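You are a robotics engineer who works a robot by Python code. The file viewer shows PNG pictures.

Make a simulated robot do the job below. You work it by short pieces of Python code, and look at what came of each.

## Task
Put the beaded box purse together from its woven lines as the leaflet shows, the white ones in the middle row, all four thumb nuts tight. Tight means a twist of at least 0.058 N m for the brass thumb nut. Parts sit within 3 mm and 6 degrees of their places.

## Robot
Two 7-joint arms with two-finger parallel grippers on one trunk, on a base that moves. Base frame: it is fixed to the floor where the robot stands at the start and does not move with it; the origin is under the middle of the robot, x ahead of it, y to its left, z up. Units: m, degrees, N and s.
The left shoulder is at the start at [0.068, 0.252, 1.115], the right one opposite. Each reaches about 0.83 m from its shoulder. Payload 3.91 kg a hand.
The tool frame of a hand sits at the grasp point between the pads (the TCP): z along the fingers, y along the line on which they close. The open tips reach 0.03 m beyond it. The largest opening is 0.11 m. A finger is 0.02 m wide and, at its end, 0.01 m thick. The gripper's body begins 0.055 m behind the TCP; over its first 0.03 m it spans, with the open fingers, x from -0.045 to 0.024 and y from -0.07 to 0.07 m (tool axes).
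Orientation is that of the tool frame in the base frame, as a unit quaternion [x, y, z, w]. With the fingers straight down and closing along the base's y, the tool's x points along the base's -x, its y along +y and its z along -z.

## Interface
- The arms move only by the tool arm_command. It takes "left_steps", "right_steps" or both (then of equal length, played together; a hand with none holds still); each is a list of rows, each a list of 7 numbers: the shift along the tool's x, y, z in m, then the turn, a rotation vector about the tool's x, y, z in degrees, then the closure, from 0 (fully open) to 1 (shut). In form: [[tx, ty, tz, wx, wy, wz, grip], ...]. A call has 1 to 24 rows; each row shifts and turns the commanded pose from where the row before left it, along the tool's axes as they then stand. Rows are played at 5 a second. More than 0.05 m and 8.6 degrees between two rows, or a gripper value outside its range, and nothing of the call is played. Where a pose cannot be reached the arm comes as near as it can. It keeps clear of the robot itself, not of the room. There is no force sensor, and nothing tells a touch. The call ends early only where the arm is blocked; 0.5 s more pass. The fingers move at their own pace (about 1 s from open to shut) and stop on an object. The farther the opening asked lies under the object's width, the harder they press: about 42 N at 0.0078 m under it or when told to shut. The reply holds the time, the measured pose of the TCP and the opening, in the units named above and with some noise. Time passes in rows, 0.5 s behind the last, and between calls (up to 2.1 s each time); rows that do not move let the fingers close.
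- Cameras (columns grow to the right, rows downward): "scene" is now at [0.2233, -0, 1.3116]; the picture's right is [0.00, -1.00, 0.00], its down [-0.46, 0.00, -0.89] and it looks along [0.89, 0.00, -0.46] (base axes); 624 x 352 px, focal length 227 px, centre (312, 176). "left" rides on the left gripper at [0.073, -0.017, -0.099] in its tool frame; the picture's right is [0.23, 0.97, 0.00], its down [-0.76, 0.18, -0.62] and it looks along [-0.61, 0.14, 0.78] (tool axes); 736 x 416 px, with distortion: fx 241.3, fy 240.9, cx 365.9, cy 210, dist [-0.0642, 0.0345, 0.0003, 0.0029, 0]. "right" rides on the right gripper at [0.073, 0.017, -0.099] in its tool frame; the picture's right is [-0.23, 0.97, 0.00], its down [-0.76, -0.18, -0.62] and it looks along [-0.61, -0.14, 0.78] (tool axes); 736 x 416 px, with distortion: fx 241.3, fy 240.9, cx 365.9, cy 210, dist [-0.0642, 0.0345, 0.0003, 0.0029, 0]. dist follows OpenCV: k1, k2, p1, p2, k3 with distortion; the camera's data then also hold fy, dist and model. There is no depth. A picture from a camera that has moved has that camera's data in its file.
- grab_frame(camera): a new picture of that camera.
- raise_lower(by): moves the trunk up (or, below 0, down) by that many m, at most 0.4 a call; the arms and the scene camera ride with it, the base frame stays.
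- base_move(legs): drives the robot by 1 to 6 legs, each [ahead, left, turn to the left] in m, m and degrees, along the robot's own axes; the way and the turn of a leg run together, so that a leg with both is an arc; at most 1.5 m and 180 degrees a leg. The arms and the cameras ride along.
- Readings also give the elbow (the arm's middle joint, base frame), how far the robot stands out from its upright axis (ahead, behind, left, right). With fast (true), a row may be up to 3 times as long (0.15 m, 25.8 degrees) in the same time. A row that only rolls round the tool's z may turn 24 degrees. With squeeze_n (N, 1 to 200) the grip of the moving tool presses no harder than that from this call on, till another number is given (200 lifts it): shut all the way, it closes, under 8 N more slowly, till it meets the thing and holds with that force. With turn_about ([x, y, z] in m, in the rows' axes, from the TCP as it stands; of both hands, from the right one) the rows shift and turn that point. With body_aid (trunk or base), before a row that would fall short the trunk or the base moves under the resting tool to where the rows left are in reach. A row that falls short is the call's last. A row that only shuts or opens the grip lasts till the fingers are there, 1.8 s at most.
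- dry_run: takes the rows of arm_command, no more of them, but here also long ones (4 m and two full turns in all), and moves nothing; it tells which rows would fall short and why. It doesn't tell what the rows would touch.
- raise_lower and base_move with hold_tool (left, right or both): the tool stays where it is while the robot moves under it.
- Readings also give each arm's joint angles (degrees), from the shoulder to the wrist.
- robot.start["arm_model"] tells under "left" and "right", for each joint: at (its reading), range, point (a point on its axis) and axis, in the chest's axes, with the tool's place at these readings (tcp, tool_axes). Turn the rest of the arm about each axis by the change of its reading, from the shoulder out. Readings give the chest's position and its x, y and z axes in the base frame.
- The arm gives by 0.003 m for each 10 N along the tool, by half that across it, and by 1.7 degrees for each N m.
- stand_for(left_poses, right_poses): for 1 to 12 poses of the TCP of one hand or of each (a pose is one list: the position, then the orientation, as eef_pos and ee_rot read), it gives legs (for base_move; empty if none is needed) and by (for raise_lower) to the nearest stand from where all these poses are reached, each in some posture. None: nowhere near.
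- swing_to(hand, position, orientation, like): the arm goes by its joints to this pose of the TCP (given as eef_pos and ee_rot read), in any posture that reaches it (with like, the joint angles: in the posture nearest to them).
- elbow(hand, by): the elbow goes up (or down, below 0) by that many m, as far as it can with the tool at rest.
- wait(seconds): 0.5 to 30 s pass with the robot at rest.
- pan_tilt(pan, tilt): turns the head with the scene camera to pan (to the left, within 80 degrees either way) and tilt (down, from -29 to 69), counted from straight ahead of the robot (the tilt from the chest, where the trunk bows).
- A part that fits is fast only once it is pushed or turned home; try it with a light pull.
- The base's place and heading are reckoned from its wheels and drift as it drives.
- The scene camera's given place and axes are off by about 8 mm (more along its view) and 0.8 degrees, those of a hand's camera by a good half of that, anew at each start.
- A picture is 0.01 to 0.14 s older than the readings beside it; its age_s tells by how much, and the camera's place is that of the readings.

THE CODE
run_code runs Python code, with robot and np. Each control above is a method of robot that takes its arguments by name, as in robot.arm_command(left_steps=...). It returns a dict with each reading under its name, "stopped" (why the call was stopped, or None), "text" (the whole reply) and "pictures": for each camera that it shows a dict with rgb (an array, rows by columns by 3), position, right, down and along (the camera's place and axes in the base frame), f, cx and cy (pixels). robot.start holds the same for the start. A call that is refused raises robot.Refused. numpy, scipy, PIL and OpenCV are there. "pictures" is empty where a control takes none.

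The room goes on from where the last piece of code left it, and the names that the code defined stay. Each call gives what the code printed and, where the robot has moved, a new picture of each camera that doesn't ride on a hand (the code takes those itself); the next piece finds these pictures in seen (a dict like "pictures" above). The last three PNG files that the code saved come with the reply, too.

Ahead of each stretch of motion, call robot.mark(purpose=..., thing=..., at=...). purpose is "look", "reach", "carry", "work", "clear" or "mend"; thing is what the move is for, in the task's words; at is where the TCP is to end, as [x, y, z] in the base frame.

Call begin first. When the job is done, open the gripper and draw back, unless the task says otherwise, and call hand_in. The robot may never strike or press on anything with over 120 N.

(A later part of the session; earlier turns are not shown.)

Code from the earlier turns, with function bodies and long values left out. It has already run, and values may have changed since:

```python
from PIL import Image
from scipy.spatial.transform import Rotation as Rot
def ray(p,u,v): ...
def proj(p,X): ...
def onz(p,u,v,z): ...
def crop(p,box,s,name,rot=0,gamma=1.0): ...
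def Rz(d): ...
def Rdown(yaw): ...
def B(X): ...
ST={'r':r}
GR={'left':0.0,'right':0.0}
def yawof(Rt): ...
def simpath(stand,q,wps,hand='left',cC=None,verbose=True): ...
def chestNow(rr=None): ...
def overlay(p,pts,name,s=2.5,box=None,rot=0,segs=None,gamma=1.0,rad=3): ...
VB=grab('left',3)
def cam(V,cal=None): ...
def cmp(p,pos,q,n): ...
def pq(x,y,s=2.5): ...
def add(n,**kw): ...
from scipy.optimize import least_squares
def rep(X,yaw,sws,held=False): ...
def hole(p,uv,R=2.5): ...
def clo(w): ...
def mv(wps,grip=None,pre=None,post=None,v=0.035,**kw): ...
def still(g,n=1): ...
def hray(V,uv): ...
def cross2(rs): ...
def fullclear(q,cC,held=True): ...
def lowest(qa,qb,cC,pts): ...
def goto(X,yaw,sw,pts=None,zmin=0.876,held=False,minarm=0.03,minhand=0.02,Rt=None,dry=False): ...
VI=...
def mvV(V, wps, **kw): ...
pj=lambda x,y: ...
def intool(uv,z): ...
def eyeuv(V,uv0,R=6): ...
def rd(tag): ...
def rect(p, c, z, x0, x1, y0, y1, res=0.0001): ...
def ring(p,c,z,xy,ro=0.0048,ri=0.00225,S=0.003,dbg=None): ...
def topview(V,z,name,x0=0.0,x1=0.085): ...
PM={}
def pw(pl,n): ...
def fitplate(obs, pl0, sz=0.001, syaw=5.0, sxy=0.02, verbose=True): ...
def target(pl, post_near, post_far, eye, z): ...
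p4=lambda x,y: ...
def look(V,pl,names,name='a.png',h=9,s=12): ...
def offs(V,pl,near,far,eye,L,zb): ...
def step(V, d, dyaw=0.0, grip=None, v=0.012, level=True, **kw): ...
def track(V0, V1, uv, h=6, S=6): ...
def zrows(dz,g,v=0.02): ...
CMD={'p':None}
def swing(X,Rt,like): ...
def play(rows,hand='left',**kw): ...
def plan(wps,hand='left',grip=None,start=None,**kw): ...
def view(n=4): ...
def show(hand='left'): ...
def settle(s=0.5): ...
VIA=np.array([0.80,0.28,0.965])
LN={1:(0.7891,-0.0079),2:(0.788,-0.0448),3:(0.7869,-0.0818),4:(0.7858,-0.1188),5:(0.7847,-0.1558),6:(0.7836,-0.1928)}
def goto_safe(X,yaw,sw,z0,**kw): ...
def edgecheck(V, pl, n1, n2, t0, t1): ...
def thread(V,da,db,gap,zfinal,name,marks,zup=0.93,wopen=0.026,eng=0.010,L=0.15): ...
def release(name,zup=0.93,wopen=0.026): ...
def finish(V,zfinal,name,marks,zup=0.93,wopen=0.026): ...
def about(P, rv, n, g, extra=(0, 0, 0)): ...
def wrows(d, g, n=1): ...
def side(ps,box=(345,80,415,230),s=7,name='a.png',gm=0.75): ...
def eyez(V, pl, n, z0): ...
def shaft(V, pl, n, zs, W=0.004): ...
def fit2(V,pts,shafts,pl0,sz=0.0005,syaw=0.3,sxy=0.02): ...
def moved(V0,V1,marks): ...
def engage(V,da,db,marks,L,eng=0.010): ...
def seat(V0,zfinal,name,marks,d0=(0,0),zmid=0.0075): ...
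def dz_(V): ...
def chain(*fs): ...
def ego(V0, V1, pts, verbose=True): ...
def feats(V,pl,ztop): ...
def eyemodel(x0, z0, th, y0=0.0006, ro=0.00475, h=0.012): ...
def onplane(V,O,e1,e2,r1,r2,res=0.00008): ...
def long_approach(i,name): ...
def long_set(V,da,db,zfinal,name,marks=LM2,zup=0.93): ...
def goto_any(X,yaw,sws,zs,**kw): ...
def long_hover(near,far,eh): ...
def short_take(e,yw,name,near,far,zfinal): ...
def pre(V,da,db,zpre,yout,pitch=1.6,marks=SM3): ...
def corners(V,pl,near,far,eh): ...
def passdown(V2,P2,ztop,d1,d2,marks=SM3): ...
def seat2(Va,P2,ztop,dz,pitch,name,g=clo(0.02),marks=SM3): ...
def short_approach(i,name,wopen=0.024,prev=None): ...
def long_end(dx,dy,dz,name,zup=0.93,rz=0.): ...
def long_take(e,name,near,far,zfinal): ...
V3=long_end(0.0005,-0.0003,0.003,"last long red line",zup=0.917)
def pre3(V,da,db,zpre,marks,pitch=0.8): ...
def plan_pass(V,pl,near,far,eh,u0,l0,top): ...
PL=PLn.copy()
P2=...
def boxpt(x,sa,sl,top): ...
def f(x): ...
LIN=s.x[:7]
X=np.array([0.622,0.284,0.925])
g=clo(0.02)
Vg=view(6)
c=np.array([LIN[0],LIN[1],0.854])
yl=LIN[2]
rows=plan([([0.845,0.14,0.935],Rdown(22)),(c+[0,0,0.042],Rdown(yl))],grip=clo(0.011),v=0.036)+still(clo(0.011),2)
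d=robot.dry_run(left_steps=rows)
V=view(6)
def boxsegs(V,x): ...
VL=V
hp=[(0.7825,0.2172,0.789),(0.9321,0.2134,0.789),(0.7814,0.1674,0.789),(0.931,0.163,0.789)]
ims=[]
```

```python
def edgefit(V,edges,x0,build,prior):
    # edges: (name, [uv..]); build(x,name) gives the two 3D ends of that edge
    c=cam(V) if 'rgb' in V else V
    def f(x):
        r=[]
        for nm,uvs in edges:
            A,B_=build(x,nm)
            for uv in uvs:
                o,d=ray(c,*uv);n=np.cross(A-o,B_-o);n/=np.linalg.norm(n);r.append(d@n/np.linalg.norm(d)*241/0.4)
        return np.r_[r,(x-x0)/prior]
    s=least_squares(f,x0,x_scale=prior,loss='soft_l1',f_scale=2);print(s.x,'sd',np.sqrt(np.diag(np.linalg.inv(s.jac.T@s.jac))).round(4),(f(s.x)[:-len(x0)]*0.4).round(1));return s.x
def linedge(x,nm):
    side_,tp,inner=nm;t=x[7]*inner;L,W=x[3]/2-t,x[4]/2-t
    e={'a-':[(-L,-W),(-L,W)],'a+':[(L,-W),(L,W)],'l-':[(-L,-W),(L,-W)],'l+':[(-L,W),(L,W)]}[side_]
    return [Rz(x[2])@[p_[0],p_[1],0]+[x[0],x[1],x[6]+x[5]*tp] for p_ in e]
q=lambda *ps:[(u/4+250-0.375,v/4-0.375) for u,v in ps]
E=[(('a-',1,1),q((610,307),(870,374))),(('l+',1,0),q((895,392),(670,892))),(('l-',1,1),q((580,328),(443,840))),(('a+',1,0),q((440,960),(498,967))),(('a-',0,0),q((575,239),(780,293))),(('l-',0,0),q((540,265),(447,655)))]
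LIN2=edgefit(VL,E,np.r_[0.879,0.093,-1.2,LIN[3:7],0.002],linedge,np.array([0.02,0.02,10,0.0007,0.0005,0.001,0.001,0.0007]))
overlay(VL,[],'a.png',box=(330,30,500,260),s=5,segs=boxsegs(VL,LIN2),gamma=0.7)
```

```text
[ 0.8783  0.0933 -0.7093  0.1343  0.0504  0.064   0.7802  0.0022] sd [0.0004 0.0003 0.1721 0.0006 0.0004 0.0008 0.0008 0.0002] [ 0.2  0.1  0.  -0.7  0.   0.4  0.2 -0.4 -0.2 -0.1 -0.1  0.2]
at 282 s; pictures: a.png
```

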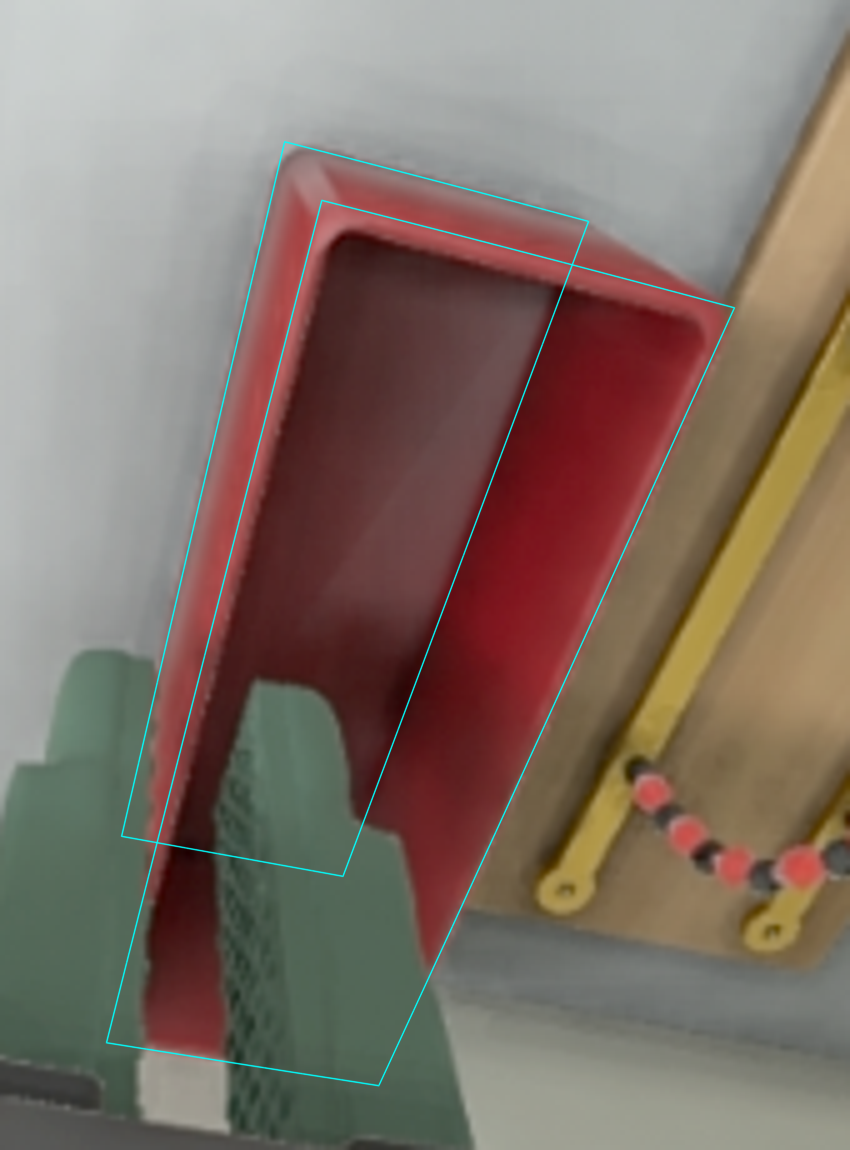

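```python
yl=LIN2[2];c=np.array([LIN2[0]-0.002,LIN2[1],0.855])-Rdown(yl)@[0,0.0004,0]
robot.mark(purpose="reach",thing="red lining box",at=list(B(c)))
play(plan([(c+[0,0,0.029],Rdown(yl)),(c,Rdown(yl))],v=0.018,blend=0.005));show()
Va=view(3)
play(still(clo(0.030)),squeeze_n=200);show()
Vb=view(4)
ims=[np.array(overlay(v_,[],'a.png',box=(270,0,480,280),s=3.5,segs=boxsegs(v_,LIN2)[4:],gamma=0.7)) for v_ in (Va,Vb)]
Image.fromarray(np.hstack(ims)).save('a.png')
```

```text
t 283.0 cmd [0.8763 0.0929 0.855 ] -0.71 | read-cmd mm [-1.2  0.5 -0.6] deg [-0.22 -0.05 -0.2 ] w 0.011 q [19, 123, -43, 100, -50, 39, -150] clear 0.066 0.036
t 283.6 cmd [0.8763 0.0929 0.855 ] -0.71 | read-cmd mm [-1.4  0.6 -0.7] deg [-0.33 -0.08  0.28] w 0.0275 q [18, 123, -43, 100, -50, 39, -150] clear 0.066 0.036
at 284 s; pictures: scene, a.png
```

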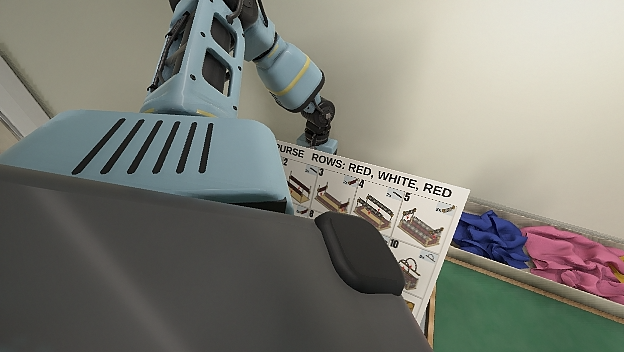

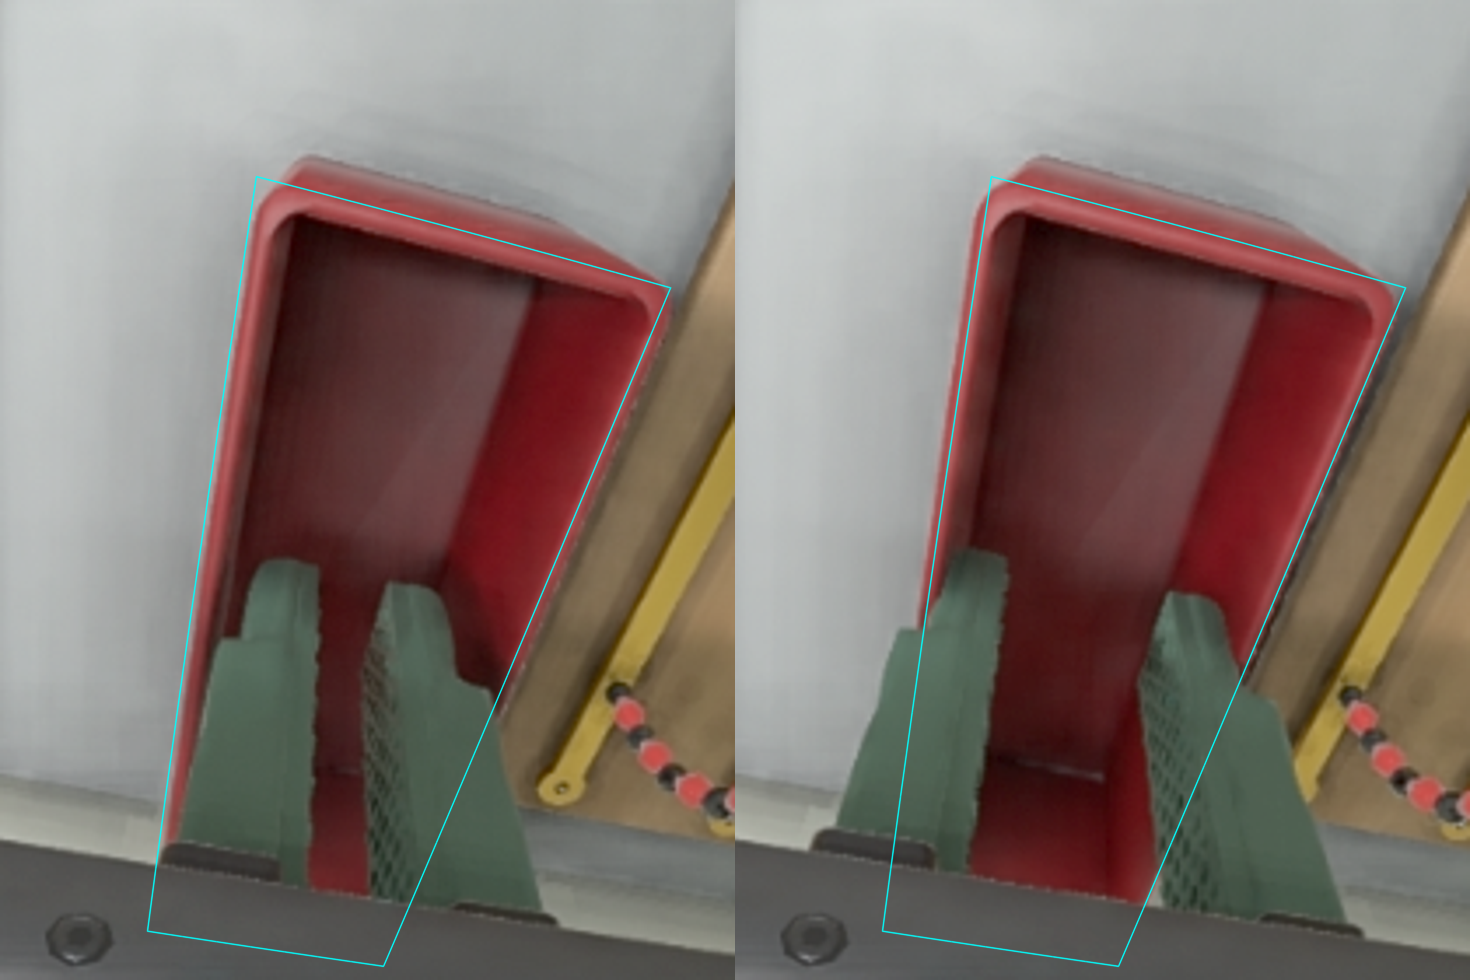

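```python
g=GR['left'];c=CMD['p'][0].copy()
Xt=np.array([PL[0],PL[1],0.858])
robot.mark(purpose="carry",thing="red lining box, into the purse",at=list(B(Xt)))
play(plan([(c+[-0.002,0,0.05],Rdown(yl)),(c+[-0.02,0.005,0.108],Rdown(yl+2))],v=0.028,blend=0.015));show()
Vc=view(6)
ims=[np.array(overlay(v_,[],'a.png',box=(270,0,480,280),s=3.5,segs=boxsegs(Vb,LIN2)[4:],gamma=0.7)) for v_ in (Vb,Vc)]
Image.fromarray(np.hstack(ims)).save('a.png')
```

```text
t 285.2 cmd [0.8563 0.0979 0.963 ] 1.29 | read-cmd mm [-0.7 -0.9 -1.2] deg [-0.08 -0.14  0.06] w 0.0275 q [36, 133, -47, 106, -48, 52, -148] clear 0.115 0.053
at 285 s; pictures: scene, a.png
```

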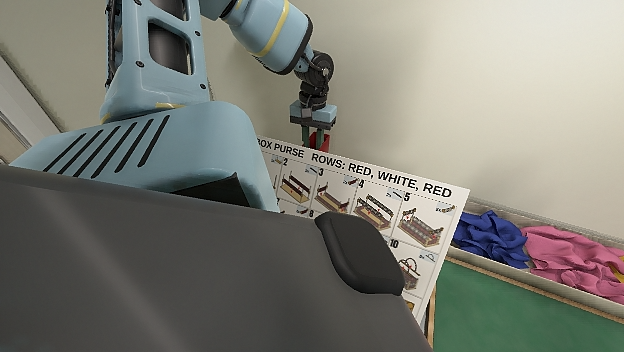

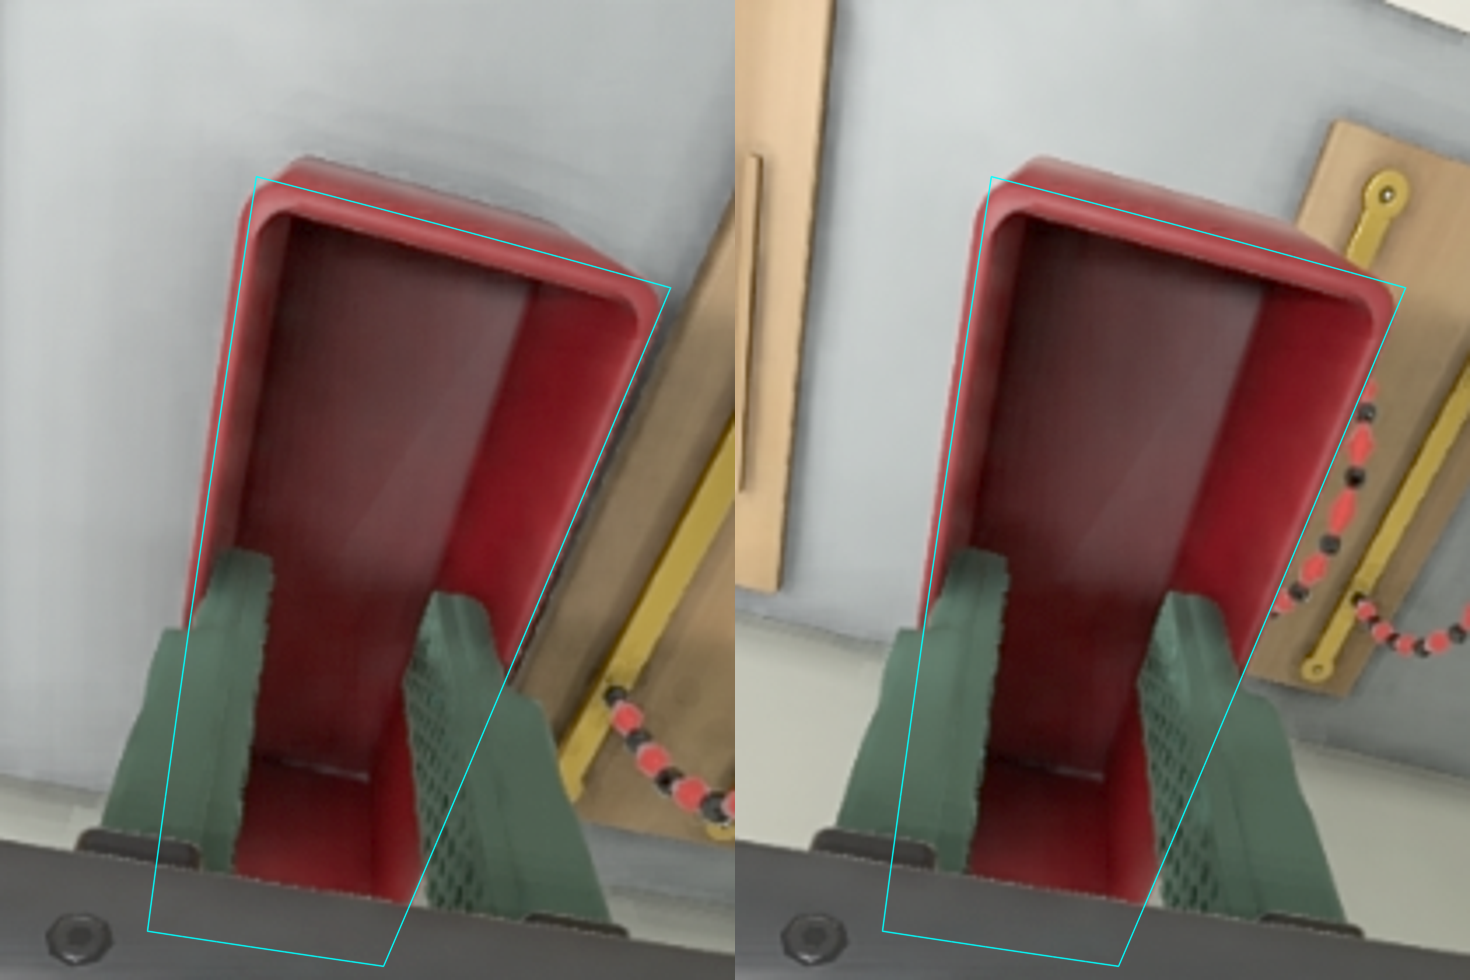

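```python
q=lambda *ps:[((u-735)/3.5+270-0.357,v/3.5-0.357) for u,v in ps]
E=[(('a-',1,1),q((1035,216),(1350,300))),(('l+',1,0),q((1388,335),(1245,655))),(('l-',1,0),q((974,225),(919,615))),(('a-',0,0),q((1050,157),(1285,220)))]
X,Rt=Vc['tool']
LH=edgefit(Vc,E,np.r_[X[0]+0.002,X[1],yawof(Rt),LIN2[3:6],LIN2[6]+0.108,0.0022],linedge,np.array([0.01,0.01,2,0.0005,0.0005,0.0005,0.0007,0.0003]))
lin_t=Rt.T@(np.r_[LH[:2],X[2]]-X);lin_yaw=LH[2]-yawof(Rt);print('centre in tool',lin_t*1000,'yaw',lin_yaw)
yw=(PL[3]+270)-lin_yaw
Xt=np.array([PL[0],PL[1],0.936])-Rdown(yw)@[lin_t[0],lin_t[1],0]
X0=np.array([0.81,0.27,0.975]);Xe=Xt+[0,0,0.022]
wps=[([0.835,0.17,0.97],Rdown(30)),(X0,Rdown(70))]+[(X0+(Xe-X0)*t,Rdown(70+(yw-70)*t)) for t in (0.25,0.5,0.75,1.0)]
rows=plan(wps,v=0.036,w=8.45,blend=0.02)+[[0,0,0.012,0,0,0,g],[0,0,0.010,0,0,0,g]]+still(g,2)
k=len(rows)-24
for part in (rows[:k],rows[k:]):
    d=robot.dry_run(left_steps=part);assert 'every row is in reach' in d['text'],d['text']
    play(part);show()
V=view(6)
overlay(V,[proj(cam(V),pw(PL,n))[0] for n in PM if n[0] in 'p'],'b.png',box=(240,0,520,280),s=4,gamma=0.7)
look(V,PL,['pBL','pFL','cBL','cFL'],'a.png')
```

```text
[0.8585 0.0975 1.0515 0.1343 0.0508 0.0642 0.8887 0.0025] sd [0.0003 0.0002 0.2276 0.0005 0.0004 0.0005 0.0007 0.0002] [ 0.2  0.  -1.   0.8  0.4 -0.3  0.  -0.4]
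centre in tool [-2.2113 -0.4621  0.    ] yaw -0.23915897390134733
t 288.3 cmd [0.7759 0.2859 0.9719] 105.65 | read-cmd mm [-1.2 -1.6 -1.8] deg [ 0.16 -0.2   0.16] w 0.0275 q [37, 147, -84, 107, -17, 41, -95] clear 0.119 0.079
Traceback (most recent call last):
  File "code178", line 14, in <module>
    d=robot.dry_run(left_steps=part);assert 'every row is in reach' in d['text'],d['text']
                                            ^^^^^^^^^^^^^^^^^^^^^^^^^^^^^^^^^^^^
AssertionError: left hand would fall short: row 9, 10, 11, 12, 13, 14, 15, 16, 17, 19, 21 (row 9: joint 2, 6 at its end (1 is at the shoulder); short by 0.007 m and 5.0 degrees; another posture of the arm reaches the last pose; with body_aid the robot looks for a place from which the rows are in reach)
at 288 s; pictures: scene
```

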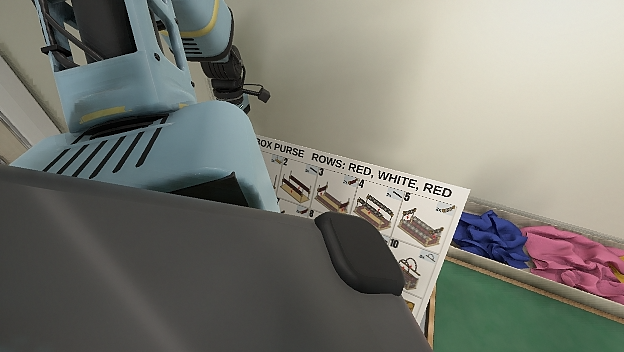

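```python
X0,R0_=CMD['p'];y0=yawof(R0_)%360
for mid,ze in [((0.72,0.345,0.95),0.951),((0.73,0.37,0.945),0.951),((0.74,0.38,0.935),0.950)]:
    Xe=np.r_[Xt[:2],ze];mid=np.array(mid)
    wps=[((X0+mid)/2,Rdown(y0+(yw-y0)*0.25)),(mid,Rdown(y0+(yw-y0)*0.5)),((mid+Xe)/2+[0,0,(ze-mid[2])/2],Rdown(y0+(yw-y0)*0.75)),(Xe,Rdown(yw))]
    rows=plan(wps,v=0.036,w=8.45,blend=0.02)+[[0,0,(ze-0.936)*0.6,0,0,0,g],[0,0,(ze-0.936)*0.4,0,0,0,g]]+still(g,1)
    d=robot.dry_run(left_steps=rows[:24]);print(mid,len(rows),d['text'][:200])
    if 'every row is in reach' in d['text']: break
```

```text
[0.72  0.345 0.95 ] 24 every row is in reach
at 288 s; pictures: scene
```

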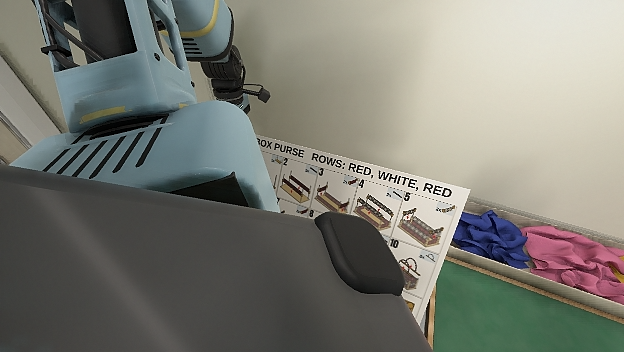

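```python
mid=np.array((0.72,0.35,0.953));ze=0.953;Xe=np.r_[Xt[:2],ze]
wps=[((X0+mid)/2,Rdown(y0+(yw-y0)*0.25)),(mid,Rdown(y0+(yw-y0)*0.5)),((mid+Xe)/2,Rdown(y0+(yw-y0)*0.75)),(Xe,Rdown(yw))]
rows=plan(wps,v=0.036,w=8.45,blend=0.02)+[[0,0,0.009,0,0,0,g],[0,0,0.006,0,0,0,g]]+still(g,1)
d=robot.dry_run(left_steps=rows[:24]);assert 'every row is in reach' in d['text'],d['text']
play(rows);show()
V=view(6)
overlay(V,[proj(cam(V),pw(PL,n))[0] for n in PM if n[0] in 'p'],'b.png',box=(240,0,520,280),s=4,gamma=0.7)
look(V,PL,['pBL','pFL','cBL','cFL'],'a.png')
```

```text
t 293.2 cmd [0.6209 0.358  0.938 ] -92.63 | read-cmd mm [-0.5 -0.5  0.7] deg [-0.19  0.12  0.3 ] w 0.0275 q [17, 142, -114, 120, 44, 38, -9] clear 0.143 0.109
at 293 s; pictures: scene, b.png, a.png
```

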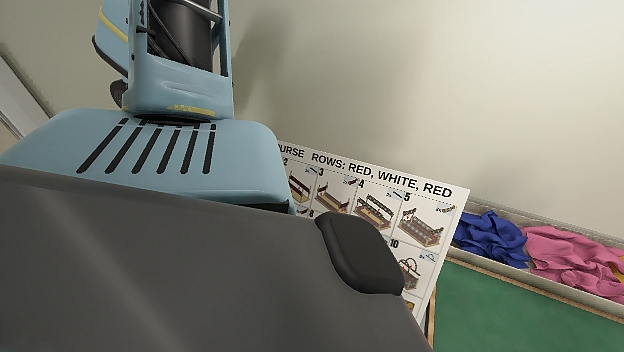

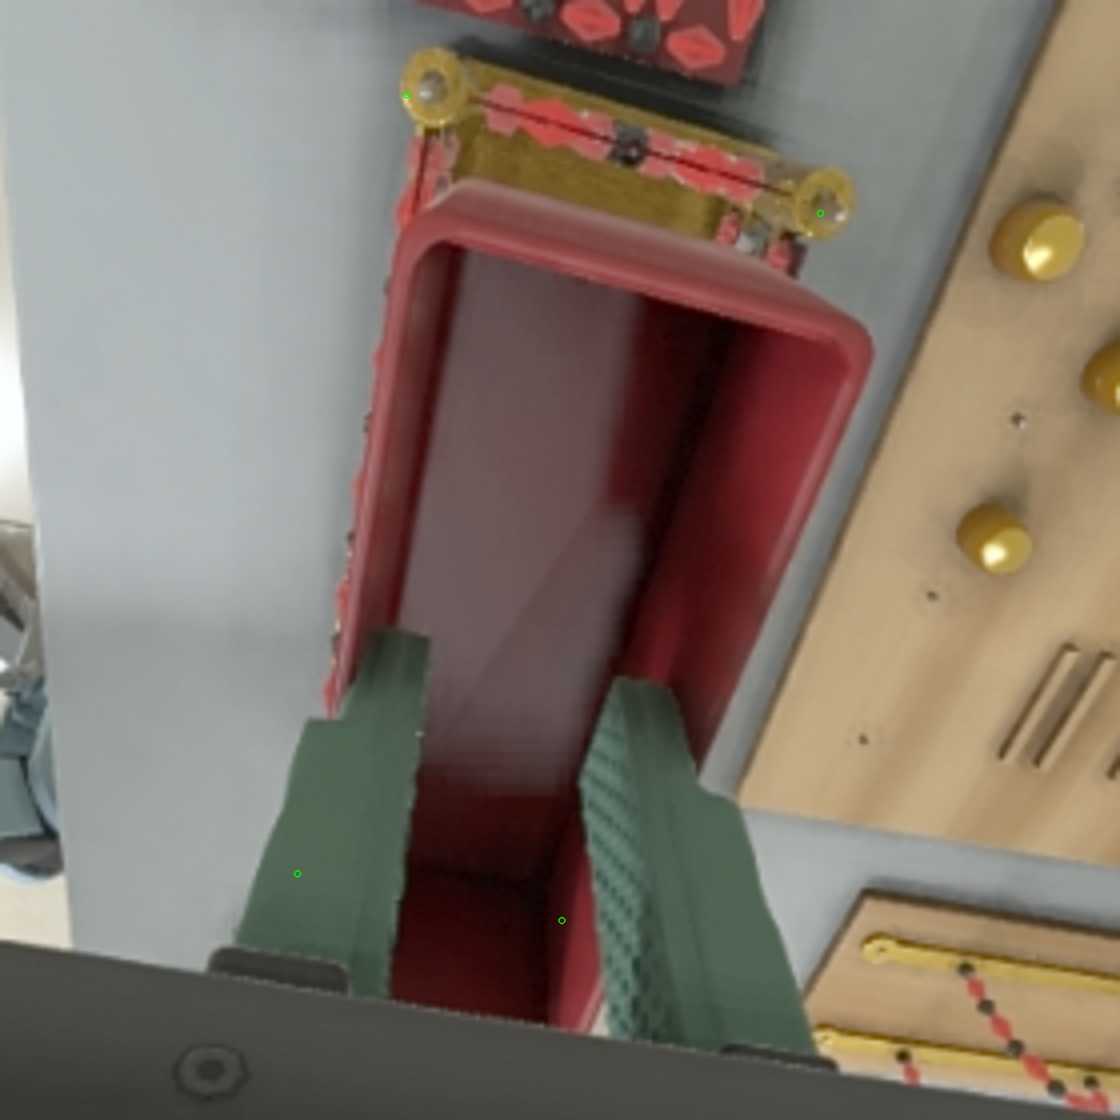

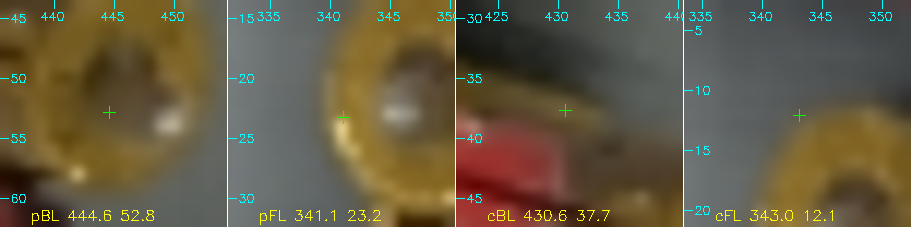

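```python
print('lid corner',onz(cam(V),424.1,20.8,0.786),onz(cam(V3),465.8,31.3,0.786))
print('peg',onz(cam(V),1018/4+240,420/4,0.787),onz(cam(V3),1213/4+230,470/4,0.787))
print('peg',onz(cam(V),932/4+240,595/4,0.787),onz(cam(V3),1108/4+230,651/4,0.787))
print('post BL',onz(cam(V),449.6,53.5,0.8673),onz(cam(V3),511.3,71.0,0.8673))
print('post FL',onz(cam(V),346.0,22.6,0.8673),onz(cam(V3),401.3,38.8,0.8673))
PLn=fit2(V,[('pBL',(449.6,53.5)),('pFL',(346.0,22.6))],[],PL,sz=0.001,syaw=0.5)
q=lambda *ps:[(u/4+240-0.375,v/4-0.375) for u,v in ps]
E=[(('a-',1,1),q((470,248),(825,342))),(('l+',1,0),q((868,380),(703,765))),(('l-',1,0),q((394,262),(337,700))),(('a-',0,0),q((482,180),(760,252)))]
X,Rt=V['tool']
# the tool at yaw 267: the lining's own -a end points to +l
LH2=edgefit(V,E,np.r_[X[0],X[1]-0.002,yawof(Rt),LH[3:6],X[2]-0.0743,0.0025],linedge,np.array([0.01,0.01,2,0.0003,0.0003,0.0003,0.0007,0.0003]))
print('lining - plate mm',(LH2[:2]-PLn[:2])*1000,'yaw',LH2[2]+90-PLn[3])
```

```text
lid corner [0.6534 0.4459 0.786 ] [0.6516 0.4438 0.786 ]
peg [0.7442 0.3944 0.787 ] [0.7421 0.3931 0.787 ]
peg [0.7434 0.3466 0.787 ] [0.7421 0.3448 0.787 ]
post BL [0.6589 0.4293 0.8673] [0.657  0.4277 0.8673]
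post FL [0.595  0.4331 0.8673] [0.5932 0.4311 0.8673]
plate [ 0.6229  0.3563  0.7831 -3.1091] sd [0.57 0.28 0.89 0.36] {'pBL': [-0.2, -0.3], 'pFL': [0.2, 0.3]}
[  0.6212   0.356  -92.3402   0.1343   0.0508   0.0643   0.8638   0.0026] sd [0.0002 0.0002 0.2257 0.0003 0.0002 0.0003 0.0006 0.0002] [-0.2  0.3 -0.5  0.5  0.5 -0.5  0.1 -0.2]
lining - plate mm [-1.7478 -0.3379] yaw 0.7688730560170081
at 293 s; pictures: none, as the robot has not moved
```

```python
PL=PLn.copy()
X,Rt=CMD['p'];X1=X+[0.00175,0.00035,-0.003];R1=Rdown(yawof(Rt)-0.5)
LNM=[(352,62),(450,88),(358,46)]
play(plan([(X1,R1)],v=0.01)+zrows(0.02,g,0.008));show();V1=view(4);m=moved(V,V1,LNM);print(dz_(V1))
assert dz_(V1)<3 and sorted(m)[1]<1.0
play(zrows(CMD['p'][0][2]-0.8595,g,0.016));show();V2=view(6);m=moved(V,V2,LNM);print(dz_(V2))
overlay(V2,[proj(cam(V2),pw(PL,n))[0] for n in PM if n[0] in 'p'],'b.png',box=(240,0,560,280),s=4,gamma=0.7)
```

```text
t 294.6 cmd [0.6227 0.3583 0.915 ] -93.13 | read-cmd mm [-0.  -1.2 -0.8] deg [-0.13  0.22  0.28] w 0.0275 q [20, 140, -113, 120, 45, 34, -10] clear 0.132 0.108
marks moved [[0.0, 0.12], [-0.12, -0.12], [-3.38, 1.62]]
-1.0
!! time: 296.4
left_eef_pos: [0.7169, 0.0427, 0.892]
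left_ee_rot: [0.865, 0.501, 0.01, 0.01]
left_width: 0.0252
left_joint angles: [25.1, 137.5, -114.9, 119.8, 47.6, 29.1, -14.1]
left_elbow: [0.6371, -0.1085, 1.3403]
right_eef_pos: [0.0241, -0.5576, 1.1188]
right_ee_rot: [0.081, 0.997, -0.001, 0.002]
right_width: 0.1098
right_joint angles: [132.2, 44.9, -68.4, 119.1, -65.1, 111.4, -168.3]
right_elbow: [-0.2555, -0.5433, 1.1827]
left joints allow a turn about the tool's z of: [210.0, -200.0]
trunk travel left (down, up): [-0.378, 0.136]
robot x, y, heading: [0.1392, -0.1401, -78.5]
stands out: [0.455, 0.299, 0.66, 0.54]
chest position: [0.1465, -0.1905, 1.1225]
chest axes: [[0.177, -0.8586, -0.4812], [0.9794, 0.2017, 0.0004], [0.0967, -0.4714, 0.8766]]
head pan, tilt: [75.1, 40.0]
stopped in row 5 (left hand): the arm was blocked; the commanded pose is now the measured one
Traceback (most recent call last):
  File "code182", line 7, in <module>
    play(zrows(CMD['p'][0][2]-0.8595,g,0.016));show();V2=view(6);m=moved(V,V2,LNM);print(dz_(V2))
    ~~~~^^^^^^^^^^^^^^^^^^^^^^^^^^^^^^^^^^^^^^
  File "code78", line 18, in play
    raise RuntimeError('stopped')
RuntimeError: stopped
at 296 s; pictures: scene
```

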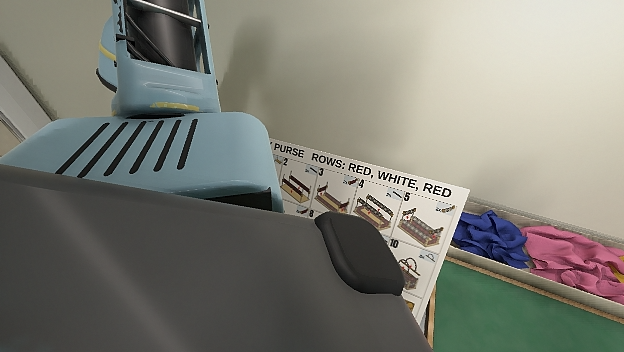

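```python
show();V2=view(8)
ims=[np.array(overlay(v_,[proj(cam(v_),pw(PL,n))[0] for n in PM if n[0] in 'p'],'b.png',box=(280,0,520,280),s=3.5,gamma=0.7)) for v_ in (V1,V2)]
Image.fromarray(np.hstack(ims)).save('b.png')
crop(V2,(0,0,736,416),2,'a.png',gamma=0.8)
```

```text
t 296.4 cmd [0.6194 0.3635 0.892 ] -92.84 | read-cmd mm [0. 0. 0.] deg [0. 0. 0.] w 0.0252 q [25, 138, -115, 120, 48, 29, -14] clear 0.131 0.104
at 296 s; pictures: b.png, a.png
```

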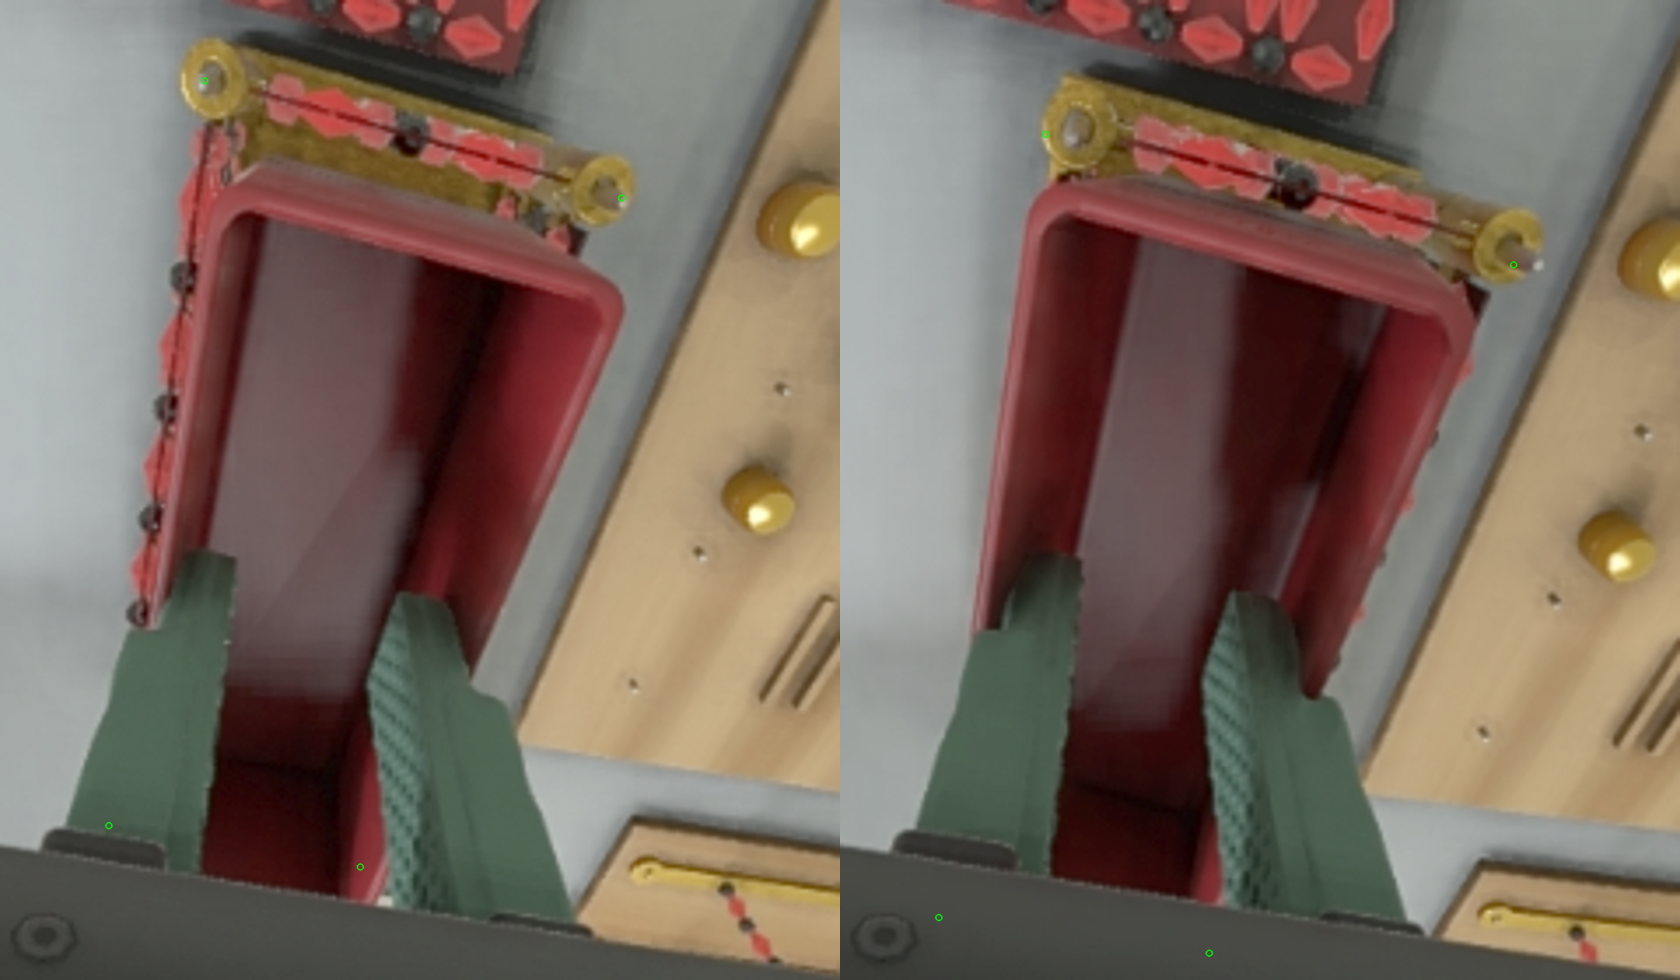

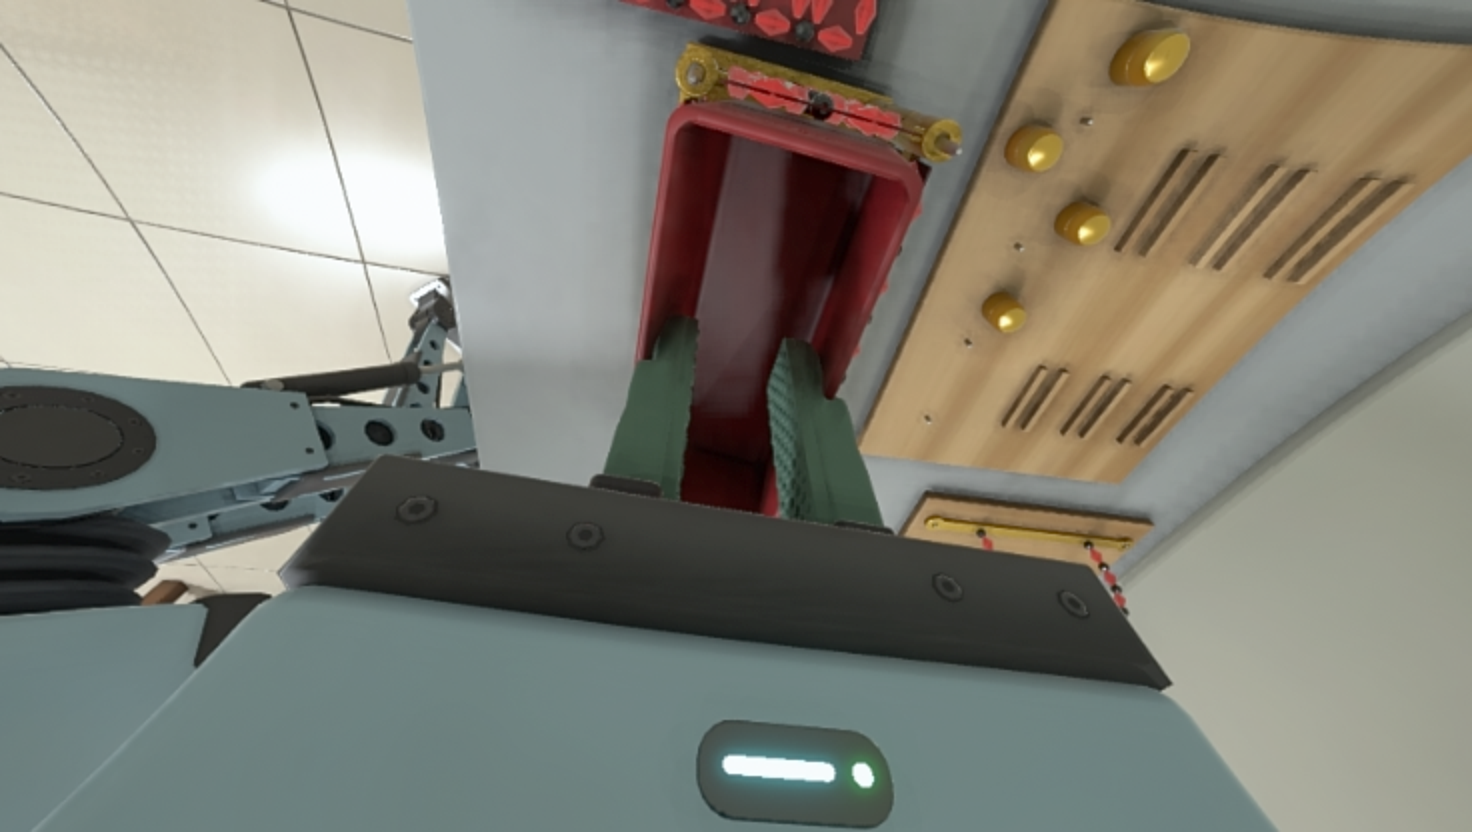

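```python
LS=np.array([0.1343,0.0508,0.0642,0.0025])
def lin6(x,nm):
    # x: top centre (a,l,z), rotation vector in degrees on top of yaw -93; own -a end points to +l
    side_,tp,inner=nm;t=LS[3]*inner;L,W=LS[0]/2-t,LS[1]/2-t;h=0 if tp else -(LS[2]-t)
    e={'a-':[(-L,-W),(-L,W)],'a+':[(L,-W),(L,W)],'l-':[(-L,-W),(L,-W)],'l+':[(-L,W),(L,W)]}[side_]
    R=Rot.from_rotvec(x[3:6],degrees=True).as_matrix()@Rz(-93)
    return [R@[p_[0],p_[1],h]+x[:3] for p_ in e]
q=lambda *ps:[((u-840)/3.5+280-0.357,v/3.5-0.357) for u,v in ps]
E=[(('a-',1,1),q((1085,216),(1435,313))),(('l+',1,0),q((1470,350),(1320,688))),(('l-',1,0),q((1029,230),(978,618))),(('l-',0,1),q((1140,240),(1082,545))),(('l+',0,1),q((1385,312),(1285,595))),(('a+',0,1),q((1085,785),(1200,812)))]
X,Rt=V2['tool']
L6f=edgefit(V2,E,np.r_[X[0],X[1]-0.002,X[2]-0.004,0,0,0],lin6,np.array([0.01,0.01,0.01,10,10,5]))
P2=fit2(V2,[('pBL',q((1537,263))[0]),('pFL',q((1073,133))[0]),('cFL',q((1067,72))[0])],[],PL,sz=0.003,syaw=1)
Rp=Rz(P2[3])
for tp in (1,0):
    for s_ in ('l-','l+'):
        print('top' if tp else 'bottom',s_,[(Rp.T@(p_-P2[:3])*1000).round(1).tolist() for p_ in lin6(L6f,(s_,tp,0))])
sg=[proj(cam(V2),np.linspace(*lin6(L6f,(s_,tp,inn)),8)) for s_ in ('a-','a+','l-','l+') for tp,inn in [(1,0),(0,1),(0,0)]]
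overlay(V2,[],'a.png',box=(300,0,500,280),s=4.5,segs=sg,gamma=0.6)
```

```text
[  0.6174   0.3614   0.8896  -1.3341 -11.7532   0.3945] sd [0.0002 0.0001 0.0005 0.2861 0.244  0.1997] [ 0.  -0.1 -1.1  0.7  0.2  0.1 -0.4 -1.2  0.8  0.2  1.1 -0.7]
plate [ 0.6267  0.3569  0.7821 -2.9865] sd [0.51 0.2  0.96 0.34] {'pBL': [-0.0, 0.0], 'pFL': [0.5, 0.4], 'cFL': [-1.0, -0.8]}
top l- [[-34.7, 71.0, 101.4], [-34.0, -63.3, 103.2]]
top l+ [[15.0, 71.4, 111.8], [15.8, -62.9, 113.6]]
bottom l- [[-21.5, 70.2, 38.6], [-20.8, -64.1, 40.4]]
bottom l+ [[28.2, 70.6, 49.0], [28.9, -63.7, 50.8]]
at 296 s; pictures: a.png
```

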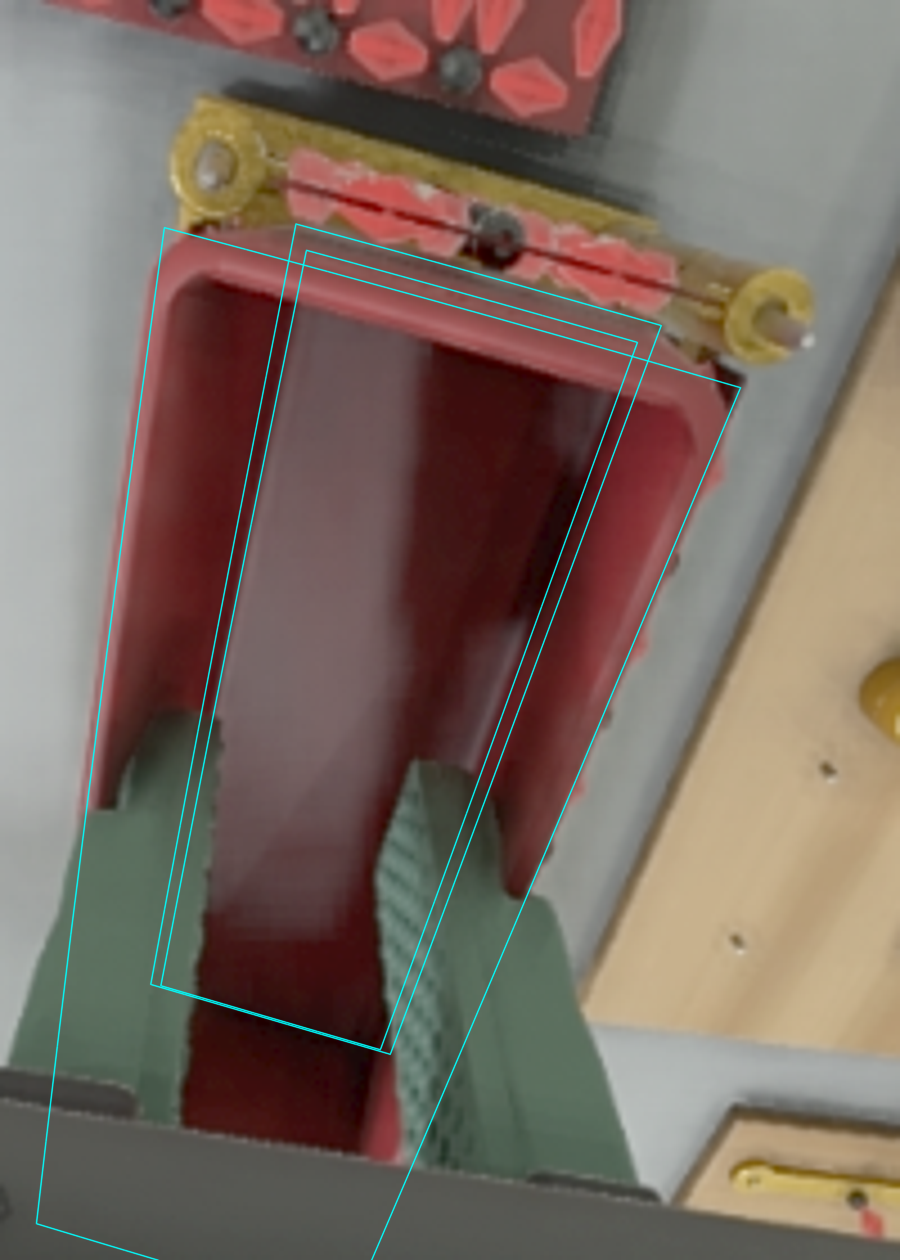

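```python
robot.mark(purpose="mend",thing="red lining box, caught on the white row's edge: right it and lower it",at=list(B([P2[0],P2[1]+0.002,0.858])))
X,Rt=CMD['p'];print(Rot.from_matrix(Rt@Rdown(yawof(Rt)).T).as_rotvec(degrees=True))
X1=np.array([P2[0],P2[1]+0.0026,0.901]);R1=Rdown(P2[3]+270)
play(plan([(X+(X1-X)*[0.55,0.5,0.6],R1),(X1,R1)],grip=g,v=0.004,blend=0));show()
V3=view(8)
ims=[np.array(overlay(v_,[proj(cam(v_),pw(P2,n))[0] for n in PM if n[0] in 'p'],'b.png',box=(280,0,520,280),s=3.5,gamma=0.7)) for v_ in (V2,V3)]
Image.fromarray(np.hstack(ims)).save('b.png')
```

```text
[ 0.3392 -1.5852  0.    ]
t 297.8 cmd [0.6267 0.3595 0.901 ] -92.99 | read-cmd mm [-0.8 -1.2 -0.1] deg [-0.17  0.79 -0.01] w 0.0268 q [20, 138, -112, 119, 46, 32, -10] clear 0.123 0.108
at 298 s; pictures: scene, b.png
```

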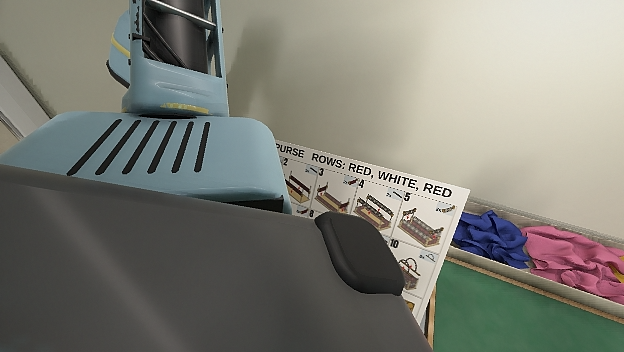

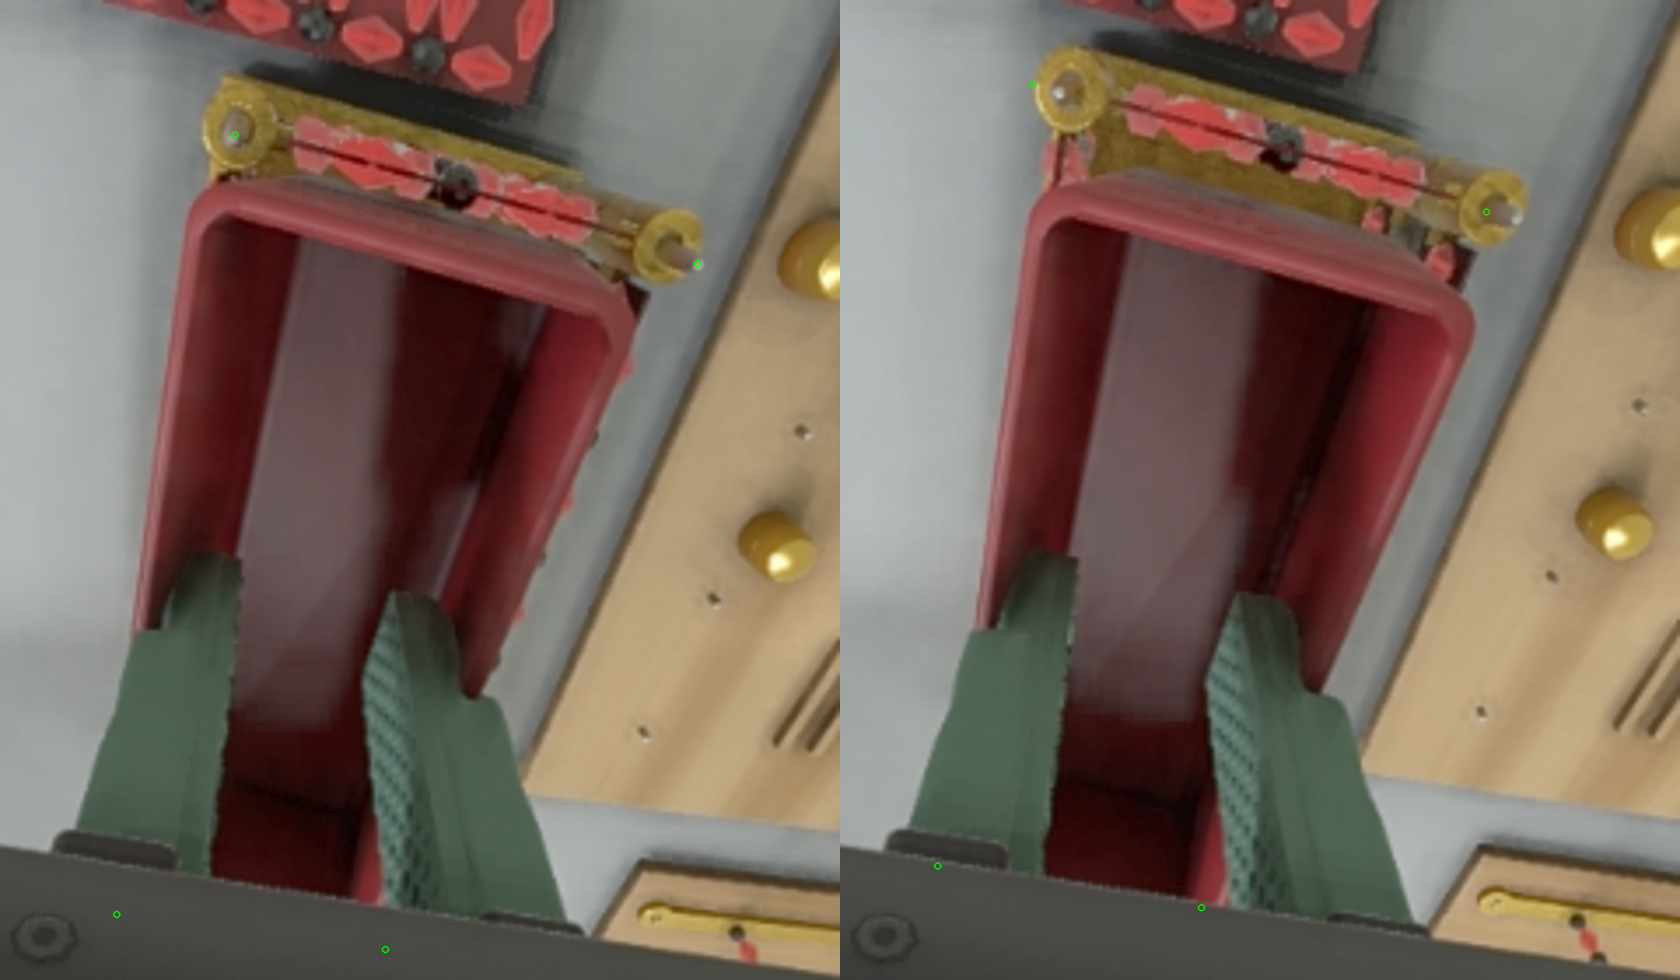

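```python
E=[(('a-',1,1),q((1085,215),(1435,311))),(('l+',1,0),q((1470,350),(1323,680))),(('l-',1,0),q((1030,230),(978,618))),(('l-',0,1),q((1130,236),(1073,545))),(('l+',0,1),q((1370,308),(1272,585))),(('a+',0,1),q((1070,782),(1190,805))),(('a-',0,0),q((1130,172),(1390,243)))]
X,Rt=V3['tool']
L6f=edgefit(V3,E,np.r_[X[0],X[1]-0.002,X[2]-0.004,0,-7,0],lin6,np.array([0.01,0.01,0.01,10,10,5]))
P3=fit2(V3,[('pBL',q((1515,216))[0]),('pFL',q((1059,92))[0])],[],P2,sz=0.0015,syaw=1)
Rp=Rz(P3[3])
def linrep(L6f,P3):
    Rp=Rz(P3[3])
    for tp in (1,0):
        for s_ in ('l-','l+'):
            print('top' if tp else 'bottom',s_,[(Rp.T@(p_-P3[:3])*1000).round(1).tolist() for p_ in lin6(L6f,(s_,tp,0))])
linrep(L6f,P3)
sg=[proj(cam(V3),np.linspace(*lin6(L6f,(s_,tp,inn)),8)) for s_ in ('a-','a+','l-','l+') for tp,inn in [(1,0),(0,1),(0,0)]]
overlay(V3,[],'a.png',box=(300,0,500,280),s=4.5,segs=sg,gamma=0.6)
# where the plate stood at the start
for nm in ['VC','VD']: pass
print('start corner guesses',[onz(cam(VB),u/3+250,v/3+30,0.7838).round(4) for u,v in [(1660-900,484),(1793-900,459)]])
print('now',pw(P3,'cBR'),pw(P3,'cFR'))
```

```text
[ 0.6249  0.3575  0.8981 -1.6521 -7.6402  0.1298] sd [0.0002 0.0001 0.0005 0.1853 0.3613 0.2076] [ 0.  -0.1 -1.4  0.4  0.4  0.1 -1.2 -2.1  0.9  0.9  1.4 -0.9  0.2 -0.1]
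plate [ 0.6309  0.3569  0.783  -2.6016] sd [0.54 0.22 0.95 0.37] {'pBL': [-0.3, -0.0], 'pFL': [0.3, -0.0]}
top l- [[-30.8, 67.5, 110.2], [-31.6, -66.8, 113.2]]
top l+ [[19.6, 67.4, 117.0], [18.7, -66.9, 120.0]]
bottom l- [[-22.2, 66.1, 46.6], [-23.0, -68.2, 49.5]]
bottom l+ [[28.2, 65.9, 53.4], [27.3, -68.4, 56.4]]
start corner guesses [array([0.6645, 0.2267, 0.7838]), array([0.5876, 0.2315, 0.7838])]
now [0.6661 0.2732 0.783 ] [0.5882 0.2768 0.783 ]
at 298 s; pictures: a.png
```

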